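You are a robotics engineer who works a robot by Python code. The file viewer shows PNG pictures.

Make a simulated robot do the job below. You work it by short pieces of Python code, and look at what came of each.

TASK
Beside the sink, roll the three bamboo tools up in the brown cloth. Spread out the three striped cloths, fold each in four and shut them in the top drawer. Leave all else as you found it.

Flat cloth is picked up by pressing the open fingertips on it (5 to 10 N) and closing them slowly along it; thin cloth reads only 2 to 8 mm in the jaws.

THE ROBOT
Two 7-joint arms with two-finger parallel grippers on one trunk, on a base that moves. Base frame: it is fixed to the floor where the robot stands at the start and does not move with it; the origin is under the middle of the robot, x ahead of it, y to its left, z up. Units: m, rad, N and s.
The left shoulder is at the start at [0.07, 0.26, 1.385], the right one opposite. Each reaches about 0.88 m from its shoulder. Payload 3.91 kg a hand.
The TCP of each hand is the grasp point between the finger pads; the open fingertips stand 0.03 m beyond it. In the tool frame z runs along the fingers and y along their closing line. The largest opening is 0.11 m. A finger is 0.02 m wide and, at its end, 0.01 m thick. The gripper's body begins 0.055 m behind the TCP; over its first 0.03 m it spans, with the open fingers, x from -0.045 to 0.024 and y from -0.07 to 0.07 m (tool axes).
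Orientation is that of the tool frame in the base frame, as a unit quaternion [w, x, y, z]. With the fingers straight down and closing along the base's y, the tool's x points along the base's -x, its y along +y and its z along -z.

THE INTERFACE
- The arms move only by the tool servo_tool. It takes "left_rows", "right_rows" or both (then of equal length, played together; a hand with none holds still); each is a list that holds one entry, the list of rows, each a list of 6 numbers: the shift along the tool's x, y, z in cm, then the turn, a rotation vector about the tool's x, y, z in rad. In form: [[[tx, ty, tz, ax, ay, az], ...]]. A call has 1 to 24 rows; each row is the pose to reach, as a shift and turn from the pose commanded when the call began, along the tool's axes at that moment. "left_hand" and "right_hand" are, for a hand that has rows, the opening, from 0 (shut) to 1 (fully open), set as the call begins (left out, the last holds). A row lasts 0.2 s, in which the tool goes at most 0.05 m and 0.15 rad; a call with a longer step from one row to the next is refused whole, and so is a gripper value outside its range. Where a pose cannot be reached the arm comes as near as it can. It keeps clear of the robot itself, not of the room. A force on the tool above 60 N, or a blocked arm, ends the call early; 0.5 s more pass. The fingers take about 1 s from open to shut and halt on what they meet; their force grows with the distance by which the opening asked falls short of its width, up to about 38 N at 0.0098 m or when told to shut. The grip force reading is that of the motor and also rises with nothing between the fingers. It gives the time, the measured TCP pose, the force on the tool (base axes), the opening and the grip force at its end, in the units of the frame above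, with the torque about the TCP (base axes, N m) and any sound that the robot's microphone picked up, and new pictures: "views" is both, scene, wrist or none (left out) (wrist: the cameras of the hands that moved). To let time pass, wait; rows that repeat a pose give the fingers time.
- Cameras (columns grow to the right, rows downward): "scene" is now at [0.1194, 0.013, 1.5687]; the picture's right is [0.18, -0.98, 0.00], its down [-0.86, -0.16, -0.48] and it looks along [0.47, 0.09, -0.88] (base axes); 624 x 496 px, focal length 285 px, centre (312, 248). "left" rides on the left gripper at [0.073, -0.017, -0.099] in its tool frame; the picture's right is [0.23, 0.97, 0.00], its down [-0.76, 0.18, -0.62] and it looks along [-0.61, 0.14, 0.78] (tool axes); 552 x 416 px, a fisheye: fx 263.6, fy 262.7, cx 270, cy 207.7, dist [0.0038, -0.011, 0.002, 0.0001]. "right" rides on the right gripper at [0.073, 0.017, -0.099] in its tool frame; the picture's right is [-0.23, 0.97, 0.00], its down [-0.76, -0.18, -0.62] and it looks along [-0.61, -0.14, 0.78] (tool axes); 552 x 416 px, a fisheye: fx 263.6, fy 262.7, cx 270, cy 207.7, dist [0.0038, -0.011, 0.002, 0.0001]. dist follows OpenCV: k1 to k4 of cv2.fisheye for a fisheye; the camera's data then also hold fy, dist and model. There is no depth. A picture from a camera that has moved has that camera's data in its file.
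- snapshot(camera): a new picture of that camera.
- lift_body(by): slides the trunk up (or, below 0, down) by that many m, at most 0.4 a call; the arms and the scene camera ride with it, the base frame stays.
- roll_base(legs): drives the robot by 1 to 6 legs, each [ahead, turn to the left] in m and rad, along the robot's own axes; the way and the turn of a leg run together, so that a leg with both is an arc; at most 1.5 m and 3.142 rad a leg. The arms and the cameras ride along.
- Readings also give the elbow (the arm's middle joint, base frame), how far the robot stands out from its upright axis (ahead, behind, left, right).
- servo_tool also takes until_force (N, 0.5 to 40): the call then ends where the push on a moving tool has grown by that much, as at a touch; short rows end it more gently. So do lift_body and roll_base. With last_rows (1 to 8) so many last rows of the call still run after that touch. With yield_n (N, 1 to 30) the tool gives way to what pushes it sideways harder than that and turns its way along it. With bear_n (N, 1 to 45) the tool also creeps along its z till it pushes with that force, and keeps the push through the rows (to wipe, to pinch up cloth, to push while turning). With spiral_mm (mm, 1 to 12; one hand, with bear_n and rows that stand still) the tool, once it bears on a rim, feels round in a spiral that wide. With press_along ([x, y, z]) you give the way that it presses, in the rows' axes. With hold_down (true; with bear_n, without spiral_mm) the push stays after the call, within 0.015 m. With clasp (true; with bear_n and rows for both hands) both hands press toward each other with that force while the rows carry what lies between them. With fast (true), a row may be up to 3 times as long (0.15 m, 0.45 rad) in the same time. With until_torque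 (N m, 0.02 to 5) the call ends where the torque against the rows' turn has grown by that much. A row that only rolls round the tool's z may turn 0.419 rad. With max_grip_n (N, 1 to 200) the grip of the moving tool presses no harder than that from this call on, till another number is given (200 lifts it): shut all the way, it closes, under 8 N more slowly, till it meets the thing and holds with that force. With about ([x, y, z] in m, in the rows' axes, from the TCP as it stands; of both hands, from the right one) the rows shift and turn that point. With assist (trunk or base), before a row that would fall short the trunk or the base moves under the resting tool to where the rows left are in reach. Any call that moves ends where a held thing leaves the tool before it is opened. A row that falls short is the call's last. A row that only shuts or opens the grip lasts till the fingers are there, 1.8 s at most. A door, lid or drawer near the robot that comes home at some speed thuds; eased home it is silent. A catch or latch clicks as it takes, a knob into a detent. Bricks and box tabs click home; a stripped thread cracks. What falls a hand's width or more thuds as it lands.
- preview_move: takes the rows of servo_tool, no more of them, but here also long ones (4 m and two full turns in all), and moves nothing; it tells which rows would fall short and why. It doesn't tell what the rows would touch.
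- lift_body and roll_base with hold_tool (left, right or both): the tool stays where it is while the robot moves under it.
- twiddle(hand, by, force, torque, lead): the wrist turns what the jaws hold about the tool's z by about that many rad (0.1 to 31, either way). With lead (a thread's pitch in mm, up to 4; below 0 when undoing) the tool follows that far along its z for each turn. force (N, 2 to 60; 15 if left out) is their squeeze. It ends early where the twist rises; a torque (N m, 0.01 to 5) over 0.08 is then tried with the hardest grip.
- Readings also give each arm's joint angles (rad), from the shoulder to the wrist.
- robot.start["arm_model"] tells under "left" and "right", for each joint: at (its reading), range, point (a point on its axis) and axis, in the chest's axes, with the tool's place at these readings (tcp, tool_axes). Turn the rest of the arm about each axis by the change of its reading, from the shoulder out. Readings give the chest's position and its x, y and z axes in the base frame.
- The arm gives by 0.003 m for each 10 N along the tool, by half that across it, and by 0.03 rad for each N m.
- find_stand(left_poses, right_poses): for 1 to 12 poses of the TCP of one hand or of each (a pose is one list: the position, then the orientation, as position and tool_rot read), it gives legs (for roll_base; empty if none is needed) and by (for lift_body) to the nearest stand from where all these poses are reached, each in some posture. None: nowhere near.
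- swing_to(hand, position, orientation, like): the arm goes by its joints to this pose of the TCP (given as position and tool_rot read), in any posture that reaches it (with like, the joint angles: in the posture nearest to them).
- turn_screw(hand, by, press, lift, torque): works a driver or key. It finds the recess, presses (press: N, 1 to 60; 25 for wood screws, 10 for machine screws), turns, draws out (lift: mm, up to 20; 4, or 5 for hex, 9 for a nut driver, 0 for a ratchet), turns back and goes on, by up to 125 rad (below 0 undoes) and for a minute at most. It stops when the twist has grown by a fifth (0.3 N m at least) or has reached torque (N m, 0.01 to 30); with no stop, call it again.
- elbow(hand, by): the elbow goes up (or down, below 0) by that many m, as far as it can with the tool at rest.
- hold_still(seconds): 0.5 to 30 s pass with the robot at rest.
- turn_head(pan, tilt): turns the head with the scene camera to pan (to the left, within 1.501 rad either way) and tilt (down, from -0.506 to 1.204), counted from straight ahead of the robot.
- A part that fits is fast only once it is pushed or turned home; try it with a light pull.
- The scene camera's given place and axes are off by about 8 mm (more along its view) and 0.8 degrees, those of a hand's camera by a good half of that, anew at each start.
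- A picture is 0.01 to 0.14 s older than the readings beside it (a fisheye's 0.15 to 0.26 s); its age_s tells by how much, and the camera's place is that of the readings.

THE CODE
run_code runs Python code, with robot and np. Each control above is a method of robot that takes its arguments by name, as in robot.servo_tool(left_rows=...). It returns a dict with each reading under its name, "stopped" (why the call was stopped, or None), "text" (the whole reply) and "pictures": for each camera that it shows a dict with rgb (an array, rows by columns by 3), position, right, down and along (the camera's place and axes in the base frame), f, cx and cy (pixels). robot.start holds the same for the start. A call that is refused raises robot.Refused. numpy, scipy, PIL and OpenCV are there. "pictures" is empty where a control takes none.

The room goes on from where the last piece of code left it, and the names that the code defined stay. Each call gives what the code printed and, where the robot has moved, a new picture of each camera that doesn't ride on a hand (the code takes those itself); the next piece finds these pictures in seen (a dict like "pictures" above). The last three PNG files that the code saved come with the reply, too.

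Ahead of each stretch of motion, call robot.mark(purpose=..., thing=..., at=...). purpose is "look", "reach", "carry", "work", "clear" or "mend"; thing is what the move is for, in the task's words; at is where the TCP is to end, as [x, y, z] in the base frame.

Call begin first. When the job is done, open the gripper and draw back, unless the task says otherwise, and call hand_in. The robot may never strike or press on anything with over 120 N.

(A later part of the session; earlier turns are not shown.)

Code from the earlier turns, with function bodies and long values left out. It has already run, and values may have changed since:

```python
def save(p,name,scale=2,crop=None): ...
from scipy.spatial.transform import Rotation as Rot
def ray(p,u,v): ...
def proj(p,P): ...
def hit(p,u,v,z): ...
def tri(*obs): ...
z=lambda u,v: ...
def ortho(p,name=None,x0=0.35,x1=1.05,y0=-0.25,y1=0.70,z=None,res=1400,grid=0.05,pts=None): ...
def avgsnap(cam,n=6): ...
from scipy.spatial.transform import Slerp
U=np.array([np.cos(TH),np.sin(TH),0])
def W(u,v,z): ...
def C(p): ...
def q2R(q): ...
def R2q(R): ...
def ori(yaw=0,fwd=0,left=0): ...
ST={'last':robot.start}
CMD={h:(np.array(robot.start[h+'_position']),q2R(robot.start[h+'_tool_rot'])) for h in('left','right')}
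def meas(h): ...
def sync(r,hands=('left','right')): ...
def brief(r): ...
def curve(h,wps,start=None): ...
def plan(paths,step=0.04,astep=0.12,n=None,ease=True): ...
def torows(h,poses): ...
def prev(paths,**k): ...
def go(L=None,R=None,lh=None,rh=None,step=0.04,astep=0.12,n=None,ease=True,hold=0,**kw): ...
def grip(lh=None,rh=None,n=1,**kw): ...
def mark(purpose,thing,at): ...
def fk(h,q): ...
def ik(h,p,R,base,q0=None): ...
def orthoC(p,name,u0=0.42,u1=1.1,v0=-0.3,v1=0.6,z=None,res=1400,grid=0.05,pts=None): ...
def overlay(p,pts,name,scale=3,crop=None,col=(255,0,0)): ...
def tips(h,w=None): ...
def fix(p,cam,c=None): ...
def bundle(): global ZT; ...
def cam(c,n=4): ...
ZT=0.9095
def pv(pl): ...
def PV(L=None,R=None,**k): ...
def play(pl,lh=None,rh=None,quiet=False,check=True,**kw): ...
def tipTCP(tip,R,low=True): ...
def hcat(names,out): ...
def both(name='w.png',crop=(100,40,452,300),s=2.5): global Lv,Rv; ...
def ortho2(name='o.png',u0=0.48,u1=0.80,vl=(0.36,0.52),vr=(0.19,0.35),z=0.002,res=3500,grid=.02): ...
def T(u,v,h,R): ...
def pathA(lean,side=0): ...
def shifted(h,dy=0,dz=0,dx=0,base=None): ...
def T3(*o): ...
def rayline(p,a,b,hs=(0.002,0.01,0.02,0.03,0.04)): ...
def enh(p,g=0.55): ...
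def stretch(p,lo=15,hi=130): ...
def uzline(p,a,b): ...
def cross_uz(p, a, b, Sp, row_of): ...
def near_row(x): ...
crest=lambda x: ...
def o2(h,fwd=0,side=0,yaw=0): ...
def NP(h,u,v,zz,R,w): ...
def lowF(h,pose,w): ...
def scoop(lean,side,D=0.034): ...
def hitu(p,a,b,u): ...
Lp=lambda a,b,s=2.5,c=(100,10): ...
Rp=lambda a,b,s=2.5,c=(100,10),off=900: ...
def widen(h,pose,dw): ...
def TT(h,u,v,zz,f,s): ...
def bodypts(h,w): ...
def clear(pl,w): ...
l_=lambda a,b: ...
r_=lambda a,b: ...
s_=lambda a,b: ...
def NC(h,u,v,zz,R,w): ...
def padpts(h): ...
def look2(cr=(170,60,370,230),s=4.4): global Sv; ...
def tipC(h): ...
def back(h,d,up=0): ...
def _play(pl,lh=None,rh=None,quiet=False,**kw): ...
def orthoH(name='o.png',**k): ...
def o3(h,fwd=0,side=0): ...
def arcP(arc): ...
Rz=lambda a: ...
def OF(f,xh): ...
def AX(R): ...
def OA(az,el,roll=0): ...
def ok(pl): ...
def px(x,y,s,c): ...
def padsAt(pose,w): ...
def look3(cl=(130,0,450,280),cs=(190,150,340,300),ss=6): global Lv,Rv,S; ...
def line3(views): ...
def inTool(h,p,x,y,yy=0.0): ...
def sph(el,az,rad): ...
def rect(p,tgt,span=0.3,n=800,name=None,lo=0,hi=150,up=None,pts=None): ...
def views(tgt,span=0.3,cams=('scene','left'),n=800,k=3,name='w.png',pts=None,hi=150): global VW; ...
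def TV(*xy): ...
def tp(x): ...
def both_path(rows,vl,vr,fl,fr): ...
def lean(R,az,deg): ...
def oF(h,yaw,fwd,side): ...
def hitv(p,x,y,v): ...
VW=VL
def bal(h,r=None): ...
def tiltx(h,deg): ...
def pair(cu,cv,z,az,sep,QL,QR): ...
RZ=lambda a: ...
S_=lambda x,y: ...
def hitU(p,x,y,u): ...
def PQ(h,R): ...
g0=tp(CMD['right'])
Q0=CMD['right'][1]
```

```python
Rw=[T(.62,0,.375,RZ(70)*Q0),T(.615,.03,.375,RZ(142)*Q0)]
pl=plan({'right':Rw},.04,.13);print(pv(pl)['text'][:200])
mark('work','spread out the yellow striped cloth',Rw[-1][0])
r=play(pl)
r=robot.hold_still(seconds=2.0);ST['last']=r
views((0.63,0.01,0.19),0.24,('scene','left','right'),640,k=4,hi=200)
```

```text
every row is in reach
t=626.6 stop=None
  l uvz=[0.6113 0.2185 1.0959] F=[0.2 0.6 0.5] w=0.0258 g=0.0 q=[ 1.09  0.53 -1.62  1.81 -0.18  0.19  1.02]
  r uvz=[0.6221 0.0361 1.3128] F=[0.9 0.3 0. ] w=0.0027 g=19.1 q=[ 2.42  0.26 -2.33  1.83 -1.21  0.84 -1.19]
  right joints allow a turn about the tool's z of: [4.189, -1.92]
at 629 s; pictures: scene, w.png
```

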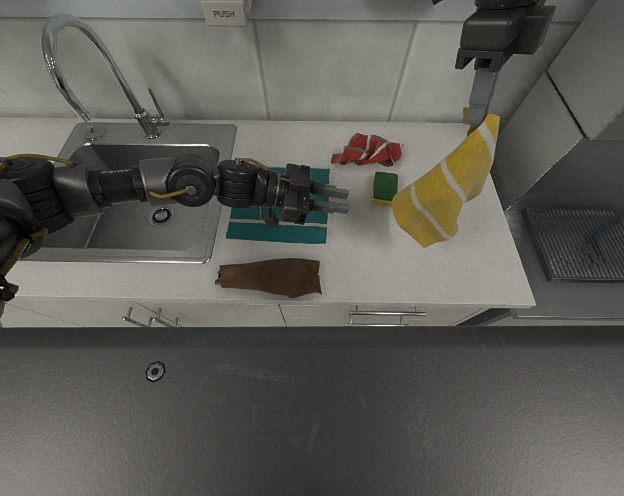

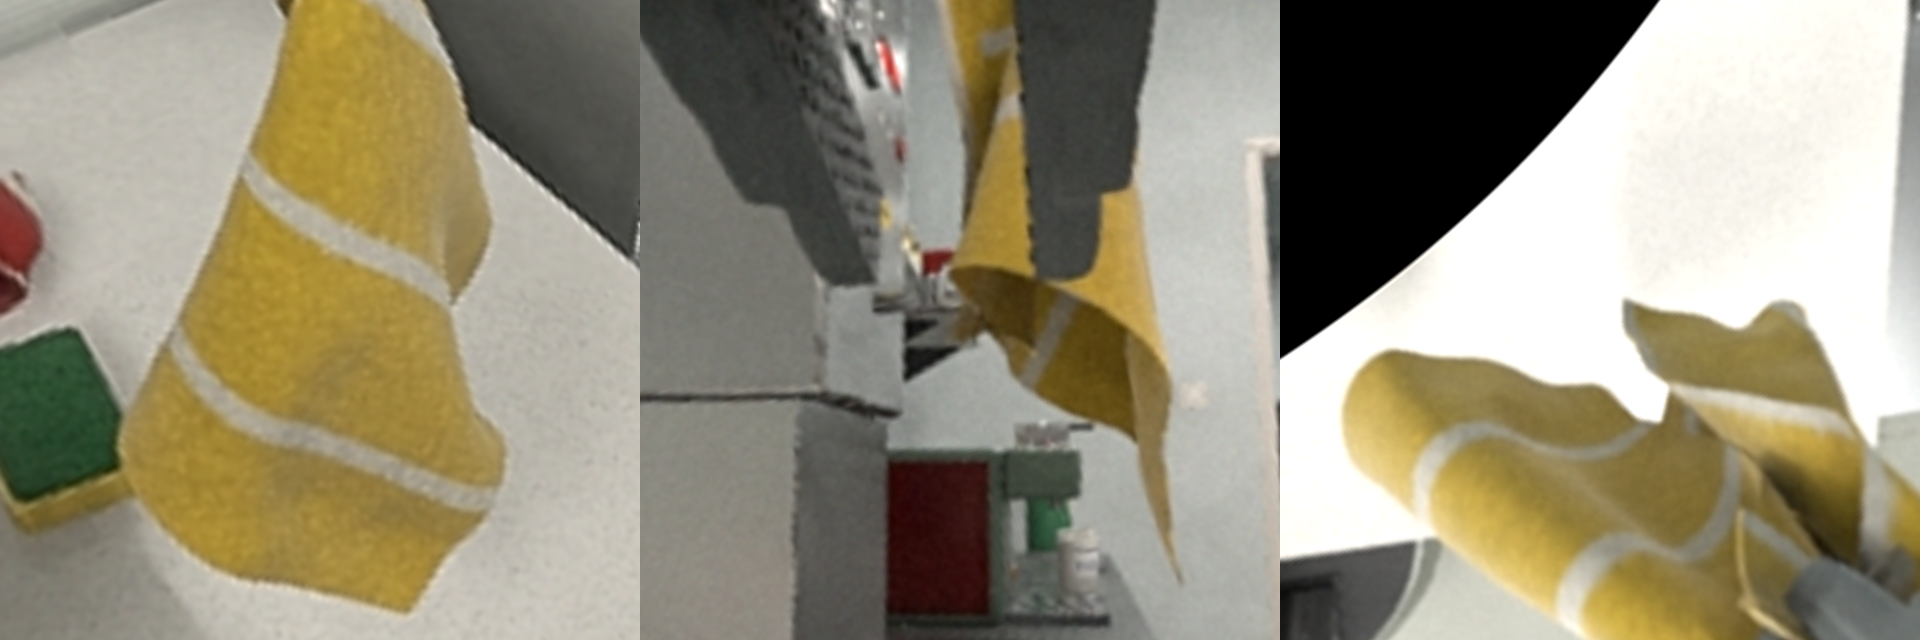

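```python
print('diag',TV((410,612),(1182,582)))
print('fold2',TV((122,445),(1030,275)),TV((122,445),(1345,400)))
print('near bend',TV((240,578),(1170,385)))
print('s3',TV((500,495),(1137,440)))
for nm,xy in[('hem',(1625,300)),('other',(1610,387)),('fold1',(1790,302))]:
    print(nm,[(C(hit(VW['right'],xy[0]-1280,xy[1],ZT+z))-[0,0,ZT]).round(3) for z in(.15,.18,.21)])
Lv=cam('left',8);save(stretch(Lv,10,200),'l.png',6,(210,50,370,220))
```

```text
diag (array([0.5536, 0.0197, 0.0977]), [0.0007, 0.0007])
fold2 (array([0.6072, 0.1029, 0.1928]), [0.0076, 0.0076]) (array([0.6109, 0.1038, 0.2   ]), [0.0011, 0.0011])
near bend (array([0.5645, 0.0874, 0.1602]), [0.0015, 0.0015])
s3 (array([ 0.5591, -0.0216,  0.1432]), [0.0048, 0.0048])
hem [array([ 0.629, -0.014,  0.15 ]), array([ 0.635, -0.003,  0.18 ]), array([0.641, 0.007, 0.21 ])]
other [array([ 0.591, -0.007,  0.15 ]), array([0.6  , 0.003, 0.18 ]), array([0.61 , 0.013, 0.21 ])]
fold1 [array([ 0.624, -0.094,  0.15 ]), array([ 0.63 , -0.076,  0.18 ]), array([ 0.637, -0.058,  0.21 ])]
at 629 s; pictures: l.png
```

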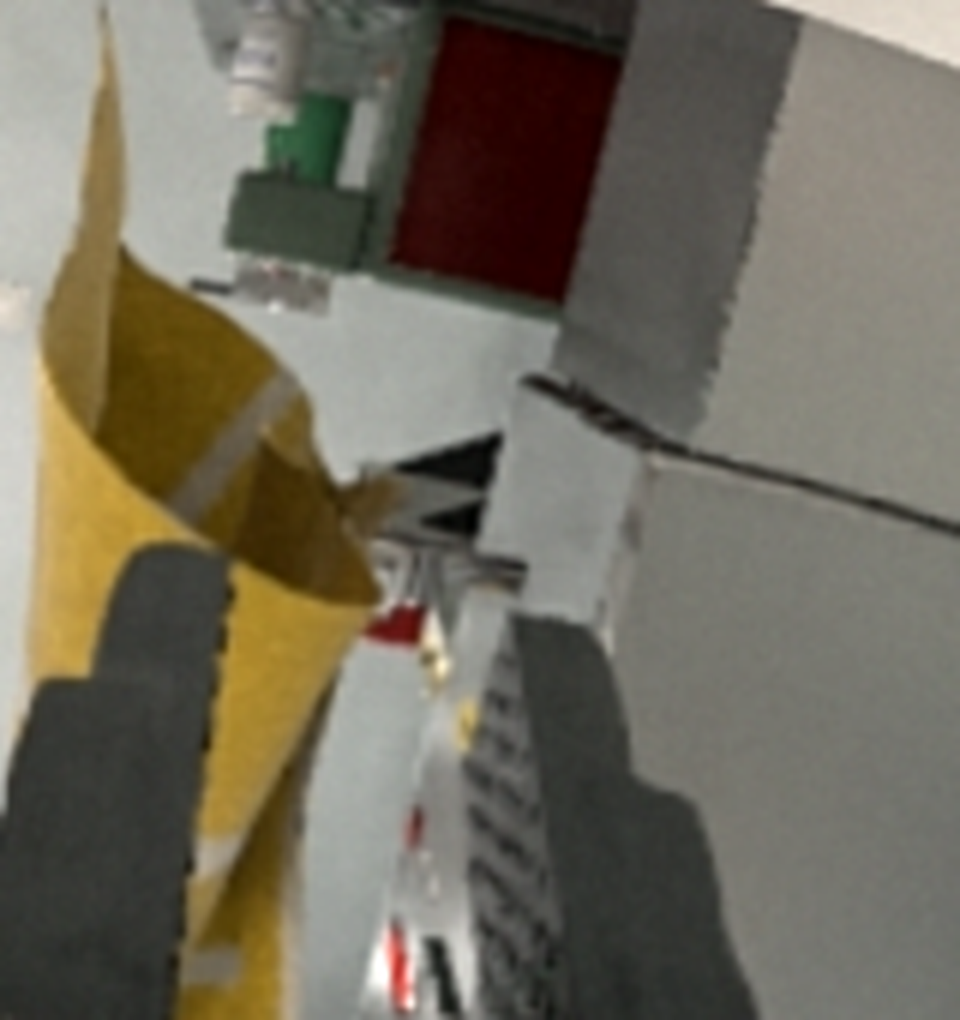

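```python
Rw=[T(.615,.03,.375,RZ(170)*Q0)]
Lw=[T(.665,.135,.20,o2('left',0,80,-5))]
pl=plan({'right':Rw,'left':Lw},.025,.1);print(pv(pl)['text'][:200])
mark('reach','second corner of the yellow striped cloth',T(.65,0,.2,Lw[0][1])[0])
r=play(pl)
r=robot.hold_still(seconds=1.5);ST['last']=r
views((0.645,0.01,0.195),0.16,('scene','left','right'),640,k=4,hi=200)
```

```text
every row is in reach
t=630.4 stop=None
  l uvz=[0.6671 0.1644 1.115 ] F=[-0.   0.5  0.8] w=0.0258 g=0.1 q=[ 1.14  0.33 -1.58  1.49 -0.22  0.44  1.04]
  r uvz=[0.6174 0.0381 1.3139] F=[1.1 0.3 0.1] w=0.0027 g=19.1 q=[ 2.45  0.24 -2.3   1.92 -1.2   0.73 -1.57]
  left joints allow a turn about the tool's z of: [4.538, -2.618]
  right joints allow a turn about the tool's z of: [4.538, -1.396]
at 633 s; pictures: scene, w.png
```

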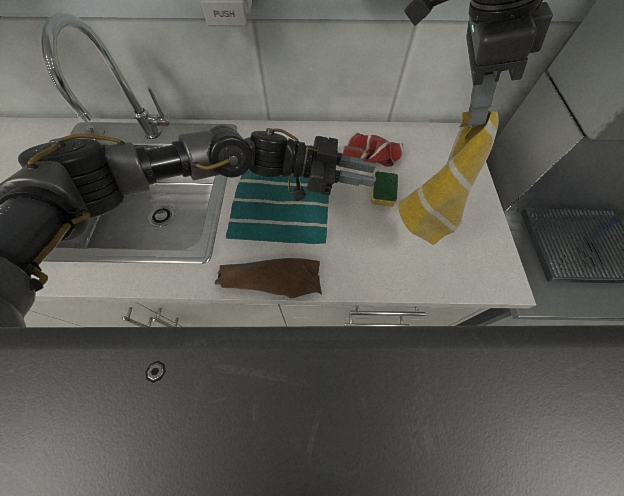

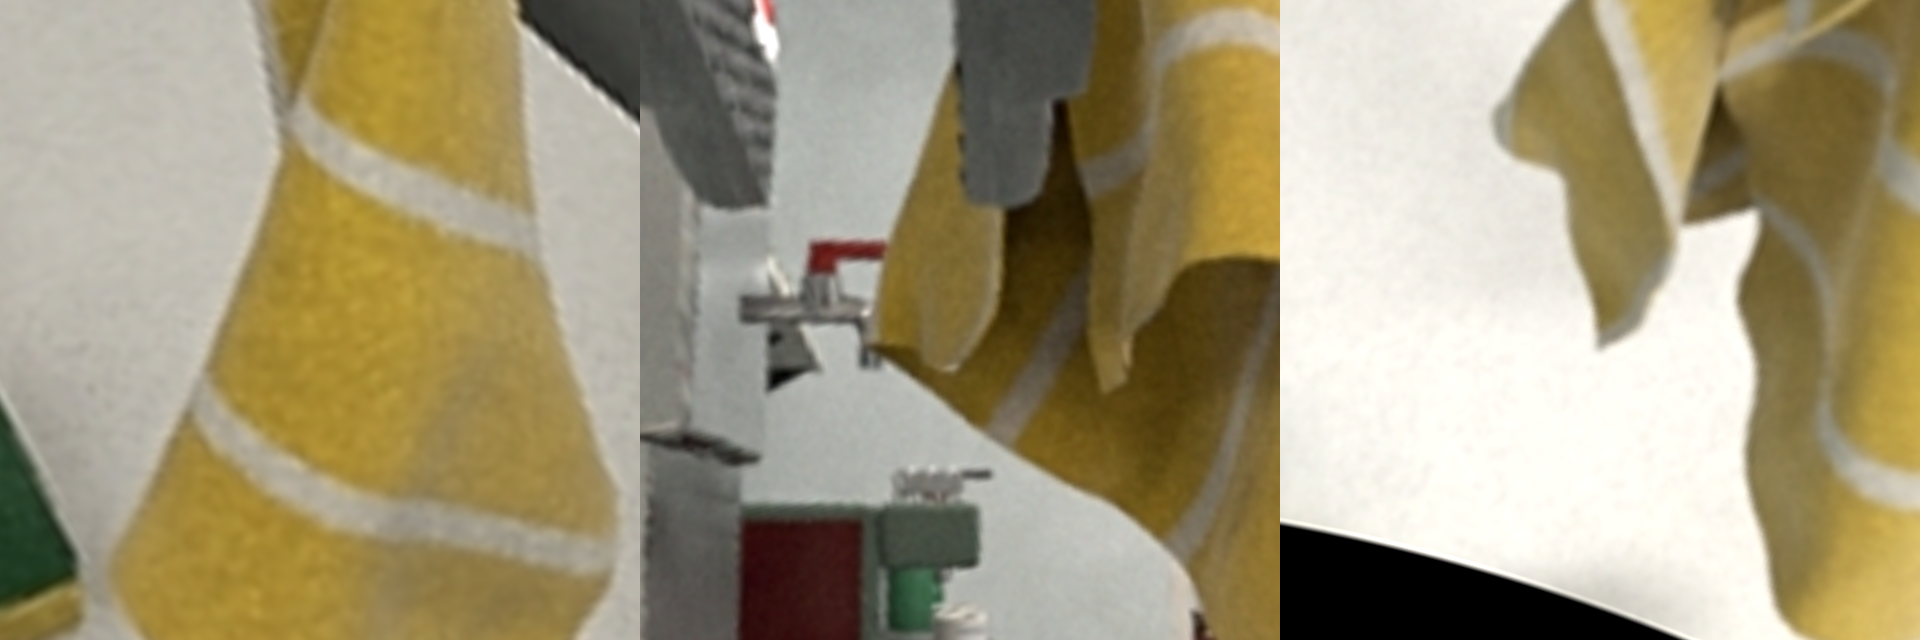

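```python
print('corner',TV((950,372),(1600,348)))
print('hem1',TV((998,285),(1672,255)),'hem2',TV((1000,215),(1672,222)))
print('kink',TV((918,325),(1560,178)),TV((925,360),(1567,280)),'fold1',TV((875,335),(1497,125)))
print('other',TV((1105,392),(1738,295)),TV((1105,392),(1757,205)))
```

```text
corner (array([0.6463, 0.0122, 0.1817]), [0.0012, 0.0012])
hem1 (array([ 0.6306, -0.002 ,  0.2066]), [0.0037, 0.0037]) hem2 (array([ 0.6308, -0.0014,  0.2253]), [0.0029, 0.0029])
kink (array([ 0.6542, -0.0283,  0.1996]), [0.0005, 0.0005]) (array([ 0.6532, -0.0052,  0.1867]), [0.0001, 0.0001]) fold1 (array([ 0.6686, -0.0452,  0.1992]), [0.0014, 0.0014])
other (array([ 0.607 , -0.0026,  0.1783]), [0.0006, 0.0006]) (array([ 0.6009, -0.0283,  0.1809]), [0.0005, 0.0005])
at 633 s; pictures: none, as the robot has not moved
```

```python
QG=o2('left',33,87,0);zg=QG.apply([0,0,1]);print(AX(QG))
g=T(.645,-.004,.189,QG)
pl=plan({'left':[(g[0]-zg*.07+U*.006,QG),(g[0]-zg*.025,QG),g]},.022,.11);print(clear(pl,.028))
r=play(pl,lh=0.028,quiet=True)
views((0.645,0.005,0.19),0.09,('left','right'),640,k=2,hi=200)
```

```text
[[ 0.54  0.05 -0.84]
 [ 0.84  0.    0.54]
 [ 0.03 -1.   -0.04]]
{'left': (0.1653, 0.0907)}
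at 636 s; pictures: scene, w.png
```

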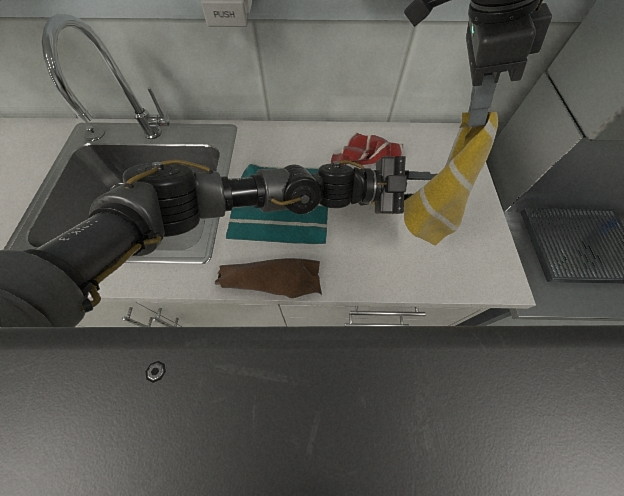

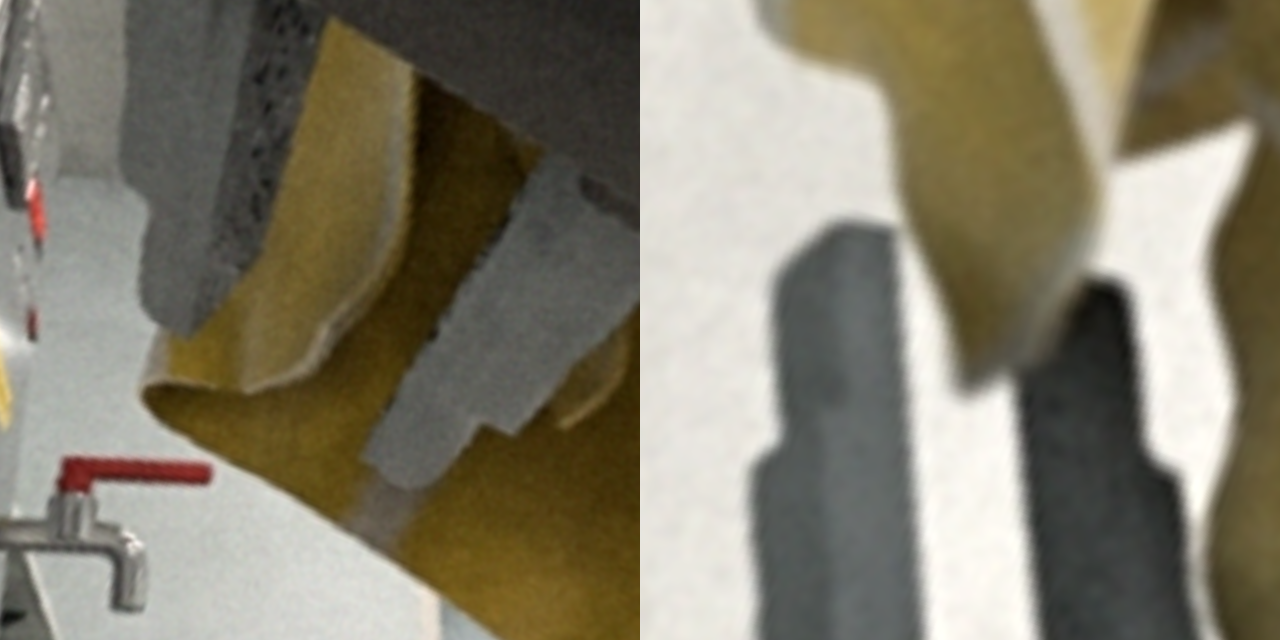

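```python
mark('reach','yellow striped cloth',CMD['left'][0])
r=grip(lh=0,n=3,max_grip_n=25,check=False)
r=robot.hold_still(seconds=0.5);ST['last']=r
print(r['left_grip_width'],r['right_grip_width'],r['left_contact_force'],r['right_contact_force'])
print(tipC('left'),tipC('right'))
S=cam('scene');save(S,'s.png',2)
both()
```

```text
t=638.0 stop=None
  l uvz=[0.6444 0.0257 1.1007] F=[-0.3  0.2  0.6] w=0.0019 g=22.7 q=[ 1.05  0.02 -1.67  1.3   0.07  0.26  0.49]
  r uvz=[0.6173 0.0376 1.3132] F=[1.1 0.2 0. ] w=0.0027 g=19.1 q=[ 2.45  0.24 -2.3   1.92 -1.2   0.73 -1.57]
  left joints allow a turn about the tool's z of: [4.014, -3.316]
0.0019 0.0027 [0.1, 0.5, 0.4] [1.1, 0.4, 0.0]
[ 0.645 -0.004  0.189] [0.615 0.03  0.375]
at 639 s; pictures: scene, s.png, w.png
```

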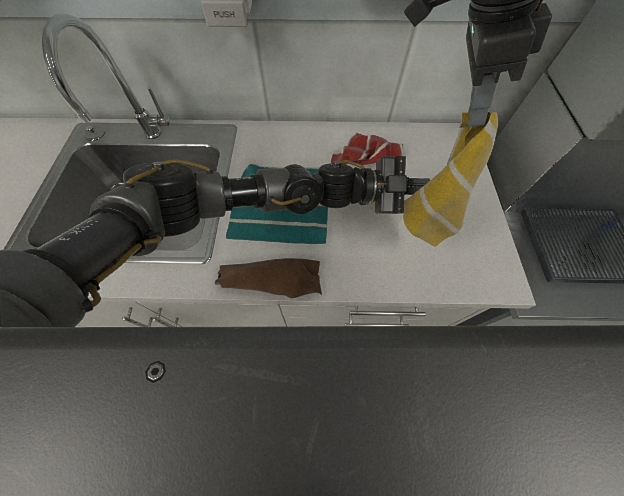

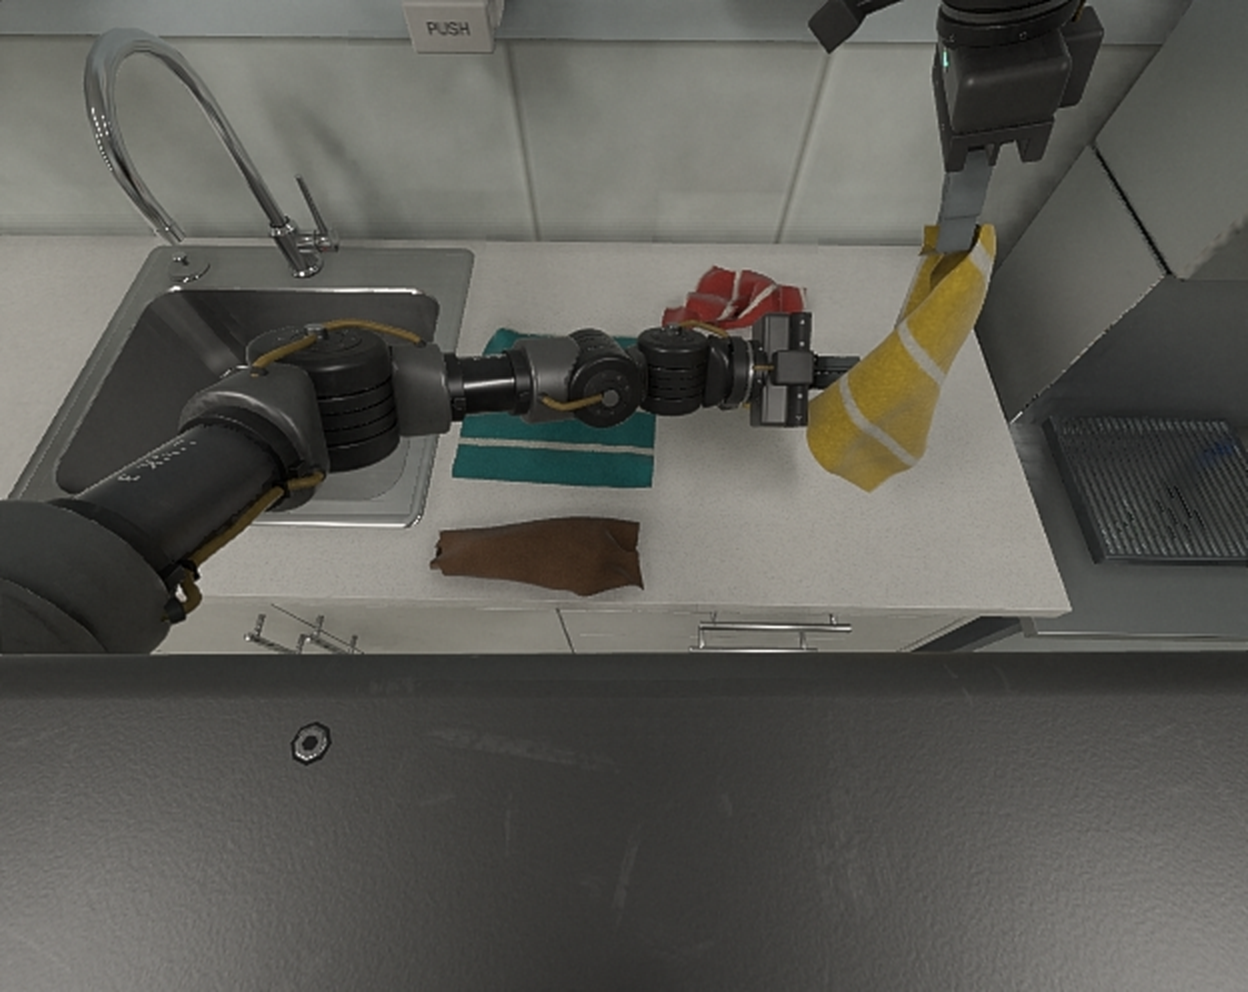

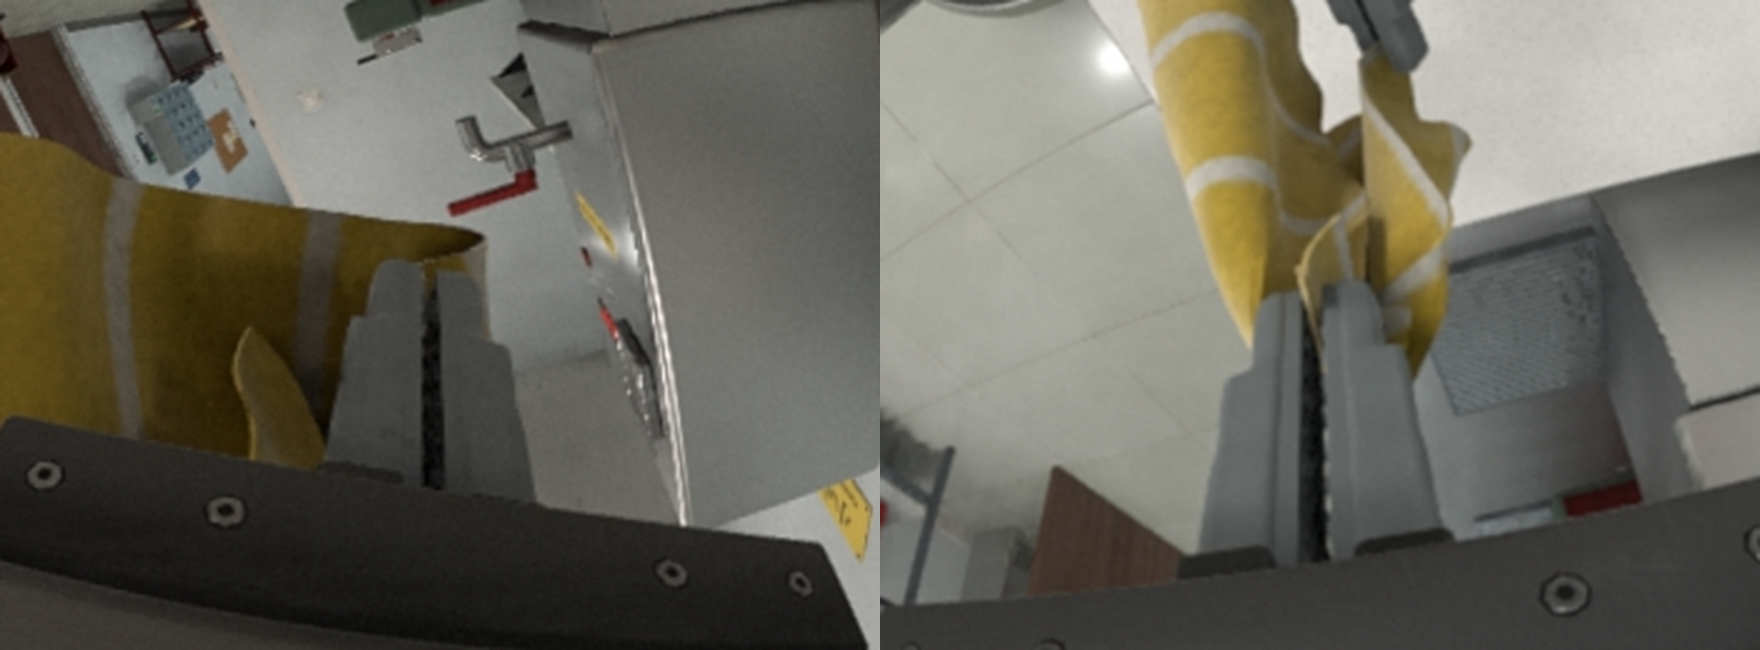

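```python
QR0=CMD['right'][1];QL0=CMD['left'][1]
print(AX(QR0),AX(QL0))
QR1=lean(ori(270),90,45); QL1=o2('left',0,50,0)
pR=tipC('right');pL=tipC('left')
def arcpath(pL,pR,qL,qR,QL0,QL1,QR0,QR1,n=4):
    m0=(pL+pR)/2;m1=(qL+qR)/2;d0=pL-pR;d1=qL-qR
    l0,l1=np.linalg.norm(d0),np.linalg.norm(d1);a=d0/l0;b=d1/l1;ang=np.arccos(a@b)
    sl=Slerp([0,1],Rot.concatenate([QL0,QL1]));sr=Slerp([0,1],Rot.concatenate([QR0,QR1]))
    L=[];R=[]
    for s in np.linspace(0,1,n+1)[1:]:
        d=(np.sin((1-s)*ang)*a+np.sin(s*ang)*b)/np.sin(ang)*(l0+(l1-l0)*s);m=m0+(m1-m0)*s
        L.append(T(*(m+d/2),sl(s)));R.append(T(*(m-d/2),sr(s)))
    return L,R
L,R=arcpath(pL,pR,np.array([0.59,0.195,0.30]),np.array([0.59,0.005,0.30]),QL0,QL1,QR0,QR1)
for a,b in zip(L,R):print(tp(a).round(3),tp(b).round(3))
pl=plan({'left':L,'right':R},0.02,0.08)
print(len(pl['left']),pv(pl)['text'])
```

```text
[[ 0.16  0.95 -0.27]
 [ 0.98 -0.18 -0.05]
 [-0.09 -0.26 -0.96]] [[ 0.54  0.05 -0.84]
 [ 0.84  0.    0.54]
 [ 0.03 -1.   -0.04]]
[0.635 0.059 0.195] [0.605 0.01  0.378]
[0.622 0.118 0.219] [ 0.598 -0.005  0.363]
[0.606 0.164 0.256] [ 0.594 -0.008  0.335]
[0.59  0.195 0.3  ] [0.59  0.005 0.3  ]
15 every row is in reach
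at 639 s; pictures: scene
```

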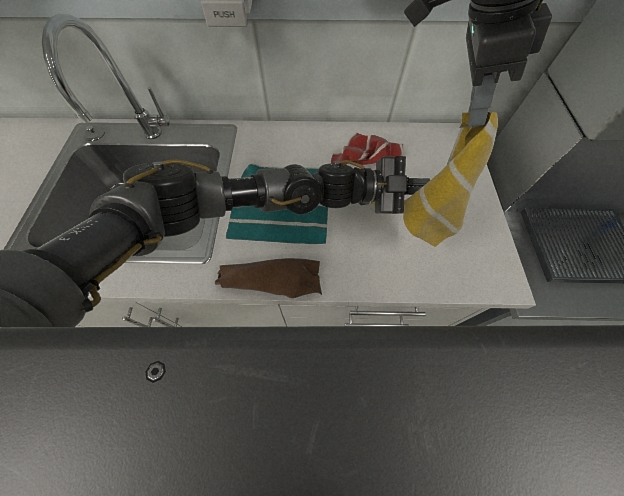

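```python
mark('work','yellow striped cloth',L[-1][0])
r=play(pl)
r=robot.hold_still(seconds=1.0);ST['last']=r
print(r['left_grip_width'],r['right_grip_width'],r['left_contact_force'],r['right_contact_force'])
S=cam('scene');save(S,'s.png',3,(250,40,600,330))
both(crop=(0,0,552,416),s=1.6)
import linecache
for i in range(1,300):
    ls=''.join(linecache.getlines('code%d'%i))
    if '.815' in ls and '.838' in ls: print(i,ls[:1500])
```

```text
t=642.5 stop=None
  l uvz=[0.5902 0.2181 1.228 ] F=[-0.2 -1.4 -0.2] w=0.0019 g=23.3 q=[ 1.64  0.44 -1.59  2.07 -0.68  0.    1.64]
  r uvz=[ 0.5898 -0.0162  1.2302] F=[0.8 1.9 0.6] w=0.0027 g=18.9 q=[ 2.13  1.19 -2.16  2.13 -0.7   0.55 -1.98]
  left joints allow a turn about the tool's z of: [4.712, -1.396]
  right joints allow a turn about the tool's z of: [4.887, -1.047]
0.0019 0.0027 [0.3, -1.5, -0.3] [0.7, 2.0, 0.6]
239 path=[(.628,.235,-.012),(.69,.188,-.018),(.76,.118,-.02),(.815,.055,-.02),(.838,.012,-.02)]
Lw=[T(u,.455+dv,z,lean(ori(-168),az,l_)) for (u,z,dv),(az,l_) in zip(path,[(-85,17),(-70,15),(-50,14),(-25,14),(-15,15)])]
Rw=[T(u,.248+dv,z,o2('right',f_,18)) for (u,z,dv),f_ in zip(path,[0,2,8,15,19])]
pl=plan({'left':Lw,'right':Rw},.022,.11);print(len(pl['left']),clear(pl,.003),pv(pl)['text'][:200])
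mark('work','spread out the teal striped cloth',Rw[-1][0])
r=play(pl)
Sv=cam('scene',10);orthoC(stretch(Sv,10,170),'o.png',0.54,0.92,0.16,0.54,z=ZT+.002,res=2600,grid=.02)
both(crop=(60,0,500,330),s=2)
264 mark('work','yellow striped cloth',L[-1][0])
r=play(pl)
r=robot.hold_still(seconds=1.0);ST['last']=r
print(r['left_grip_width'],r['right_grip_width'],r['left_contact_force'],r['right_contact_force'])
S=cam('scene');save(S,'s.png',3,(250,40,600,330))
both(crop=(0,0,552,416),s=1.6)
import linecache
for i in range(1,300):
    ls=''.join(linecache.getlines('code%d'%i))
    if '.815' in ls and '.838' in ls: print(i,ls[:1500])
at 644 s; pictures: scene, s.png, w.png
```

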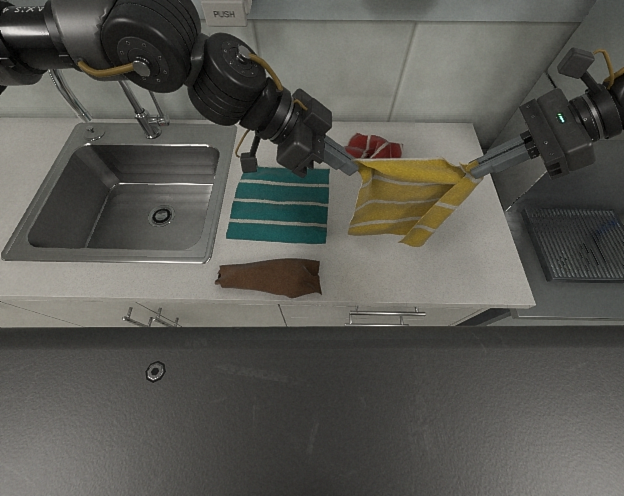

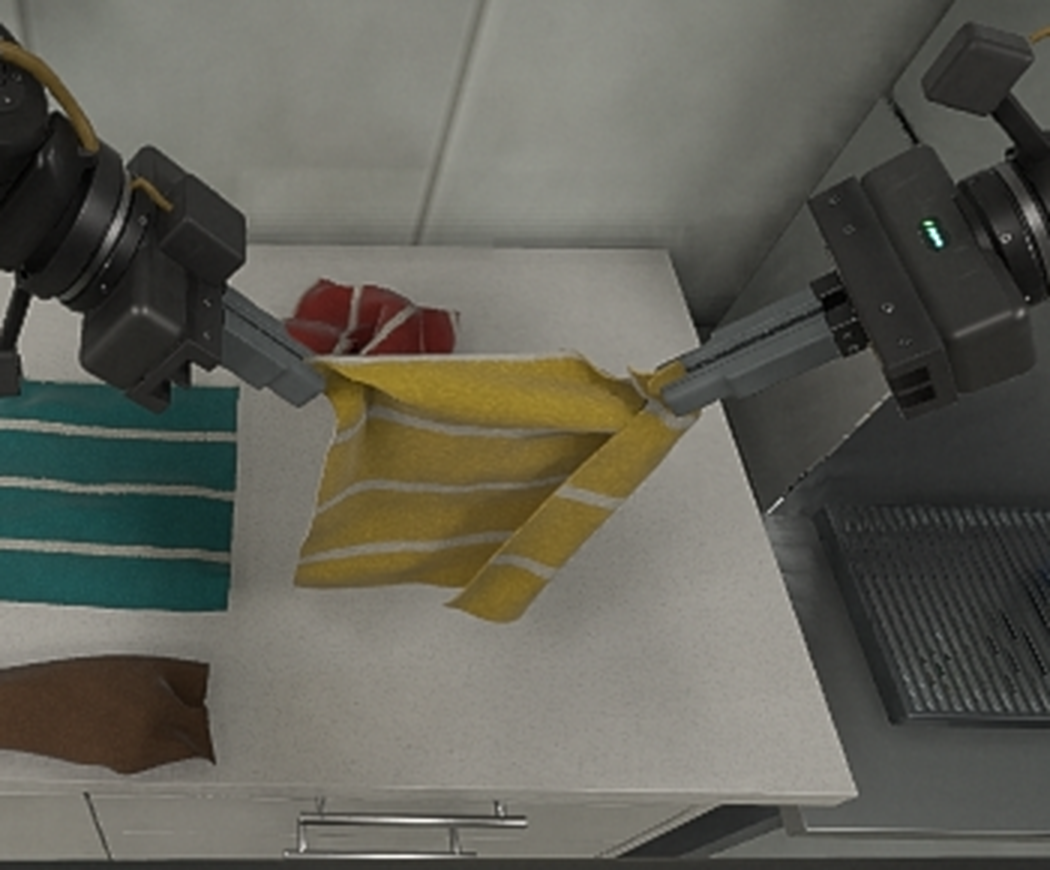

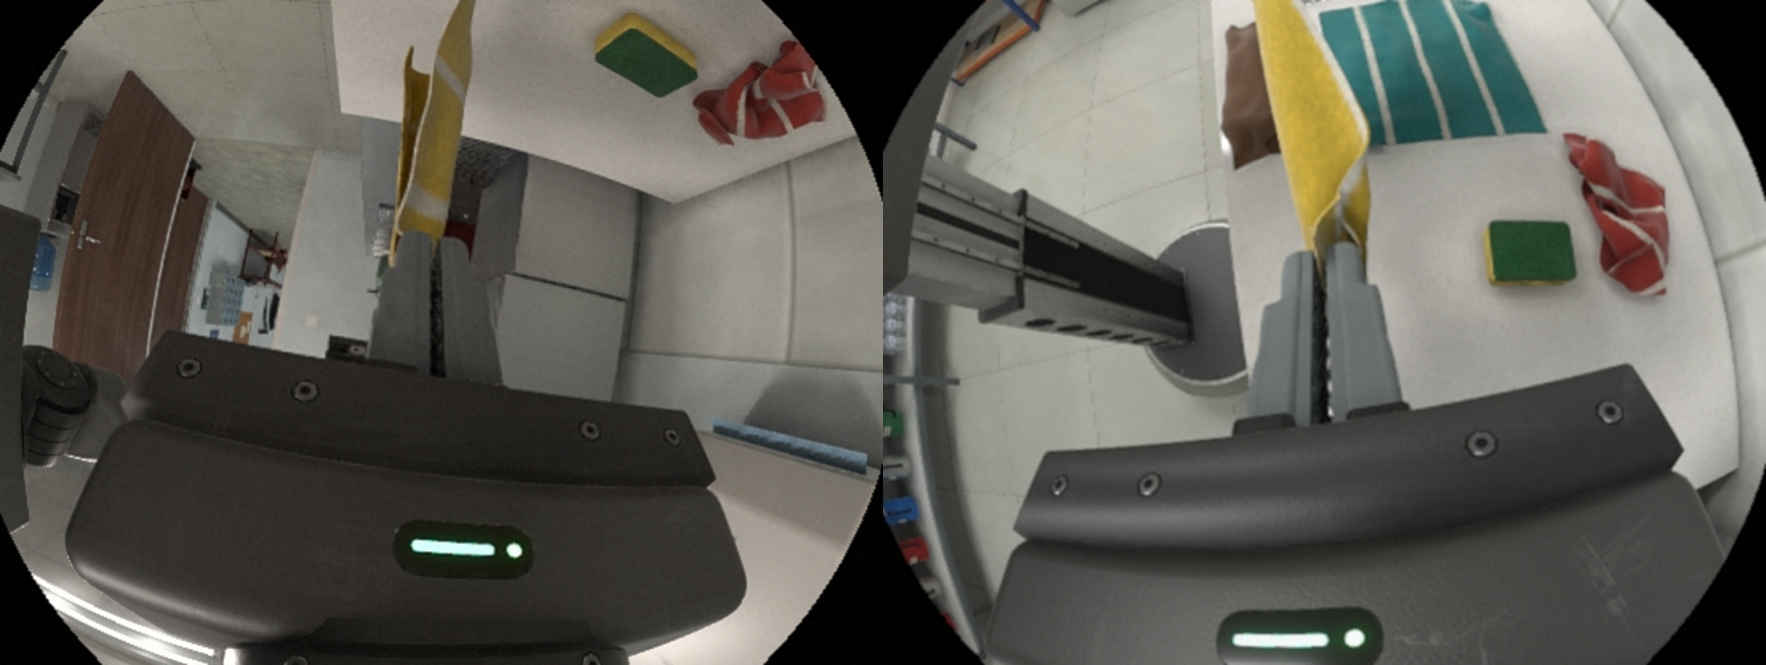

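```python
am=robot.start['arm_model']['right']
print([ (j['range']) for j in am['joints']] if 'joints' in am else am)
print(ST['last']['right_elbow'] if 'right_elbow' in ST['last'] else [k for k in ST['last']])
pR=tipC('right')
for l_ in (45,30,60,15):
  for az in (90,60,30):
    Q=lean(ori(270),az,l_)
    ws=[T(*pR,Q)]+[T(*pR,Q*Rot.from_rotvec([0,0,-np.radians(a)])) for a in range(10,181,10)]
    t=robot.preview_move(right_rows=[torows('right',ws)])['text']
    print(l_,az,t[:260].replace('\n',' '))
views((0.59,0.02,0.28),0.14,cams=('scene','right'),n=800,k=5)
```

```text
{'at': [0.13596, -0.09111, -0.61436, 1.84918, 0.00925, -2.00905, 0.61052], 'range': [[-1.15192, 2.96706], [-0.40143, 2.56563], [-2.56563, 2.56563], [0.03491, 2.51327], [-1.46608, 1.46608], [-2.00713, 2.00713], [-3.00197, 3.00197]], 'point': [[0.0698, -0.1881, 0.0], [0.0698, -0.2604, 0.0], [0.0851, -0.2501, -0.112], [0.1458, -0.2081, -0.3683], [0.3271, -0.0782, -0.297], [0.3845, -0.038, -0.2638], [0.3847, -0.0379, -0.3188]], 'axis': [[0.0, -1.0, -0.0002], [-0.9908, 0.0, -0.1357], [0.1351, 0.0912, -0.9866], [0.5812, -0.8137, 0.0044], [0.3505, 0.2455, -0.9038], [0.5744, -0.8186, 0.0004], [0.0035, 0.0019, -1.0]], 'slides': [False, False, False, False, False, False, False], 'tcp': [0.3851, -0.0376, -0.4538], 'tool_axes': [[-1.0, -0.0013, -0.0035], [-0.0013, 1.0, 0.0019], [0.0035, 0.0019, -1.0]]}
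[0.424, -0.29, 1.454]
45 90 right hand would fall short: row 8, 9, 10, 11, 12, 13, 14, 15, 16, 17, 18, 19 (row 8: joint 3, 7 at its end (1 is at the shoulder); short by 0.001 m and 0.157 rad; another posture of the arm reaches the last pose; with assist the robot looks for a place from w
45 60 right hand would fall short: row 8, 9, 10, 11, 12, 13, 14, 15, 16, 17, 18, 19 (row 8: joint 5, 7 at its end (1 is at the shoulder); short by 0.002 m and 0.14 rad; another posture of the arm reaches the last pose; with assist the robot looks for a place from wh
45 30 right hand would fall short: row 1, 2, 3, 4, 5, 6, 7, 8, 9, 10, 11, 12, 13, 14, 15, 16, 17, 18, 19 (row 1: joint 4 at its end (1 is at the shoulder); short by 0.007 m and 0.227 rad; the last pose is in reach with the trunk moved by -0.2 m; with assist the robo
30 90 right hand would fall short: row 9, 10, 11, 12, 13, 14, 15, 16, 17, 18, 19 (row 9: joint 3, 7 at its end (1 is at the shoulder); short by 0.003 m and 0.227 rad; another posture of the arm reaches the last pose; with assist the robot looks for a place from whic
30 60 right hand would fall short: row 9, 10, 11, 12, 13, 14, 15, 16, 17, 18, 19 (row 9: joint 7 at its end (1 is at the shoulder); short by 0.0 m and 0.175 rad; another posture of the arm reaches the last pose; with assist the robot looks for a place from which the
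30 30 right hand would fall short: row 1, 2, 3, 4, 5, 6, 7, 8, 9, 10, 11, 12, 13, 14, 15, 16, 17, 18, 19 (row 1: joint 3, 4 at its end (1 is at the shoulder); short by 0.003 m and 0.07 rad; the last pose is in reach with the trunk moved by -0.05 m; with assist the r
60 90 right hand would fall short: row 8, 9, 10, 11, 12, 13, 14, 15, 16, 17, 18, 19 (row 8: joint 3, 7 at its end (1 is at the shoulder); short by 0.002 m and 0.209 rad; another posture of the arm reaches the last pose; with assist the robot looks for a place from w
60 60 right hand would fall short: row 7, 8, 9, 10, 11, 12, 13, 14, 15, 16, 17, 18 (row 7: joint 5, 7 at its end (1 is at the shoulder); short by 0.001 m and 0.192 rad; another posture of the arm reaches the last pose; with assist the robot looks for a place from wh
60 30 right hand would fall short: row 1, 2, 3, 4, 5, 6, 7, 8, 9, 10, 11, 12, 13, 14, 15, 16, 17, 18, 19 (row 1: joint 4 at its end (1 is at the shoulder); short by 0.01 m and 0.367 rad; the last pose is in reach with the trunk moved by -0.25 m; with assist the robo
15 90 right hand would fall short: row 9, 10, 11, 12, 13, 14, 15, 16, 17, 18, 19 (row 9: joint 3, 7 at its end (1 is at the shoulder); short by 0.002 m and 0.087 rad; another posture of the arm reaches the last pose; with assist the robot looks for a place from whic
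15 60 right hand would fall short: row 10, 11, 12, 13, 14, 15, 16, 17, 18, 19 (row 10: joint 5, 7 at its end (1 is at the shoulder); short by 0.002 m and 0.209 rad; another posture of the arm reaches the last pose; with assist the robot looks for a place from which 
15 30 right hand would fall short: row 10, 11, 12, 13, 14, 15, 16, 17, 18, 19 (row 10: joint 5, 7 at its end (1 is at the shoulder); short by 0.001 m and 0.087 rad; another posture of the arm reaches the last pose; with assist the robot looks for a place from which
at 644 s; pictures: scene, w.png
```

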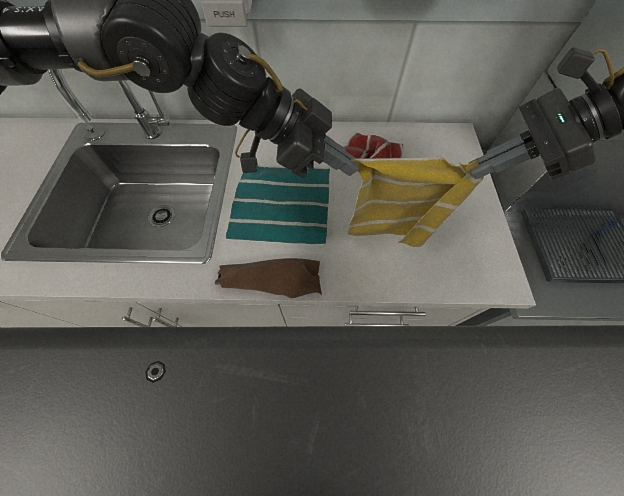

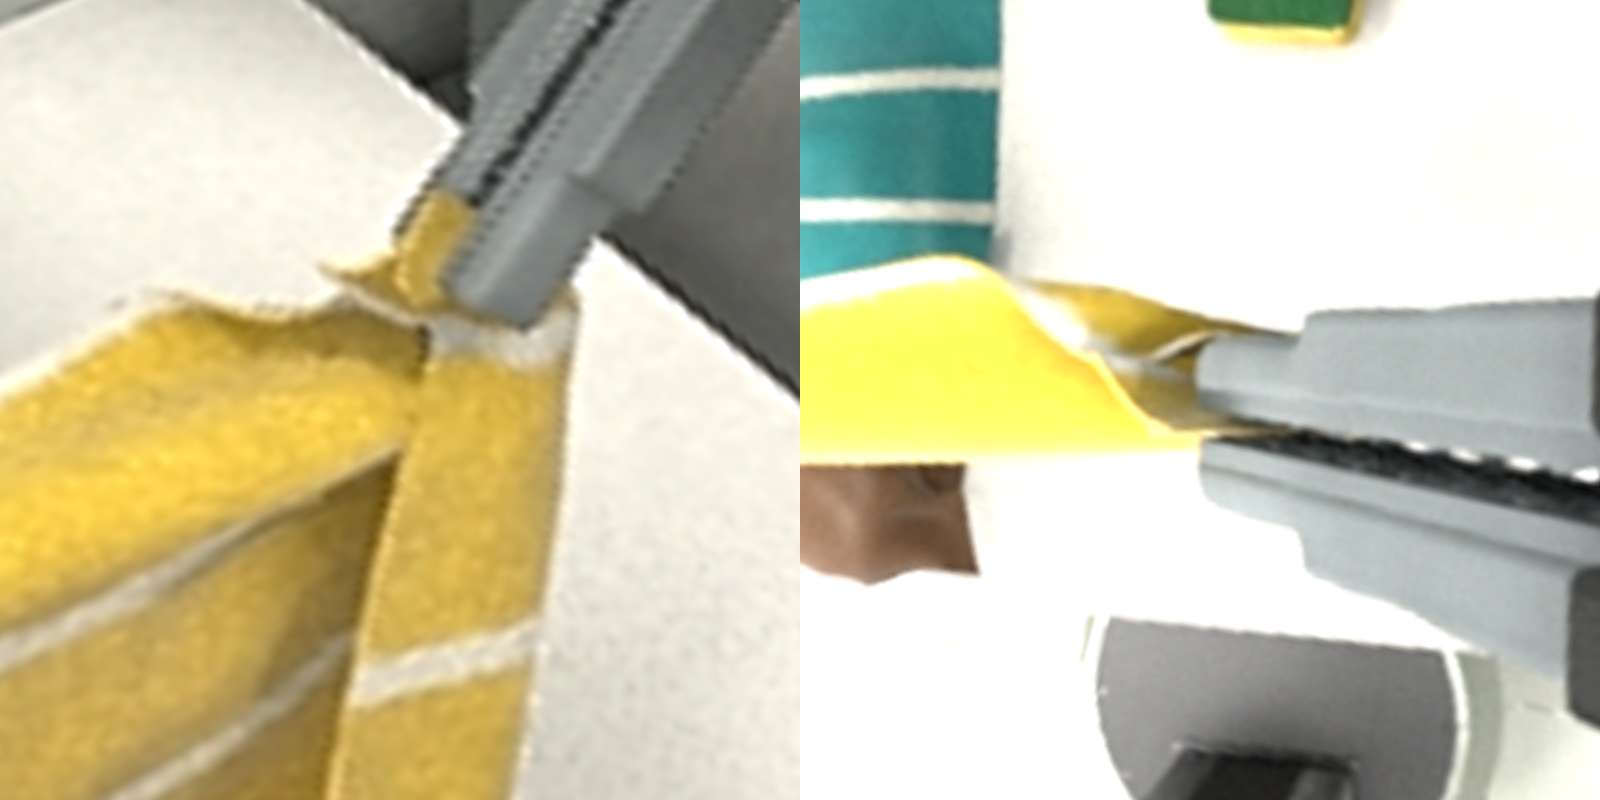

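```python
pR=tipC('right');pL=tipC('left')
QL1=o2('left',0,14,0);QR1=lean(ori(270),90,68)
L,R=arcpath(pL,pR,np.array([0.60,0.16,0.375]),np.array([0.60,0.06,0.225]),CMD['left'][1],QL1,CMD['right'][1],QR1,3)
pl=plan({'left':L,'right':R},0.022,0.09)
print(len(pl['left']),pv(pl)['text'])
mark('mend','yellow striped cloth',R[-1][0])
r=play(pl)
# let go and draw back, turning the hand over on the way
pl=plan({'right':[back('right',0.05)]},0.015,0.1)
pl['right']=[CMD['right']]*2+pl['right']
r=play(pl,rh=0.04)
r=robot.hold_still(seconds=1.5);ST['last']=r
print(r['left_grip_width'],r['right_grip_width'],r['left_contact_force'],r['right_contact_force'])
S=cam('scene');save(S,'s.png',3,(250,0,600,330))
views((0.60,0.12,0.2),0.45,cams=('scene','right'),n=800,k=4)
```

```text
8 every row is in reach
t=646.5 stop=None
  l uvz=[0.5986 0.167  1.3135] F=[ 0.5 -0.5 -1.8] w=0.0019 g=22.7 q=[ 2.11 -0.06 -1.65  1.61 -1.16  0.49  1.8 ]
  r uvz=[0.6    0.0317 1.1461] F=[0.9 1.1 2.4] w=0.0027 g=19.3 q=[ 1.6   1.16 -2.1   1.98 -0.15  0.6  -2.11]
  left joints allow a turn about the tool's z of: [5.236, -1.222]
  right joints allow a turn about the tool's z of: [5.061, -0.873]
t=649.0 stop=None
  l uvz=[0.5993 0.1671 1.3142] F=[0.3 0.8 0.4] w=0.0019 g=22.7 q=[ 2.11 -0.05 -1.65  1.61 -1.16  0.49  1.8 ]
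  r uvz=[ 0.6002 -0.0147  1.1645] F=[1.2 0.3 0.4] w=0.0395 g=0.0 q=[ 1.67  1.25 -2.1   1.94 -0.25  0.74 -2.15]
  right joints allow a turn about the tool's z of: [5.236, -0.873]
0.0019 0.0395 [0.4, 0.8, 0.3] [1.0, 0.3, 0.2]
at 653 s; pictures: scene, s.png, w.png
```

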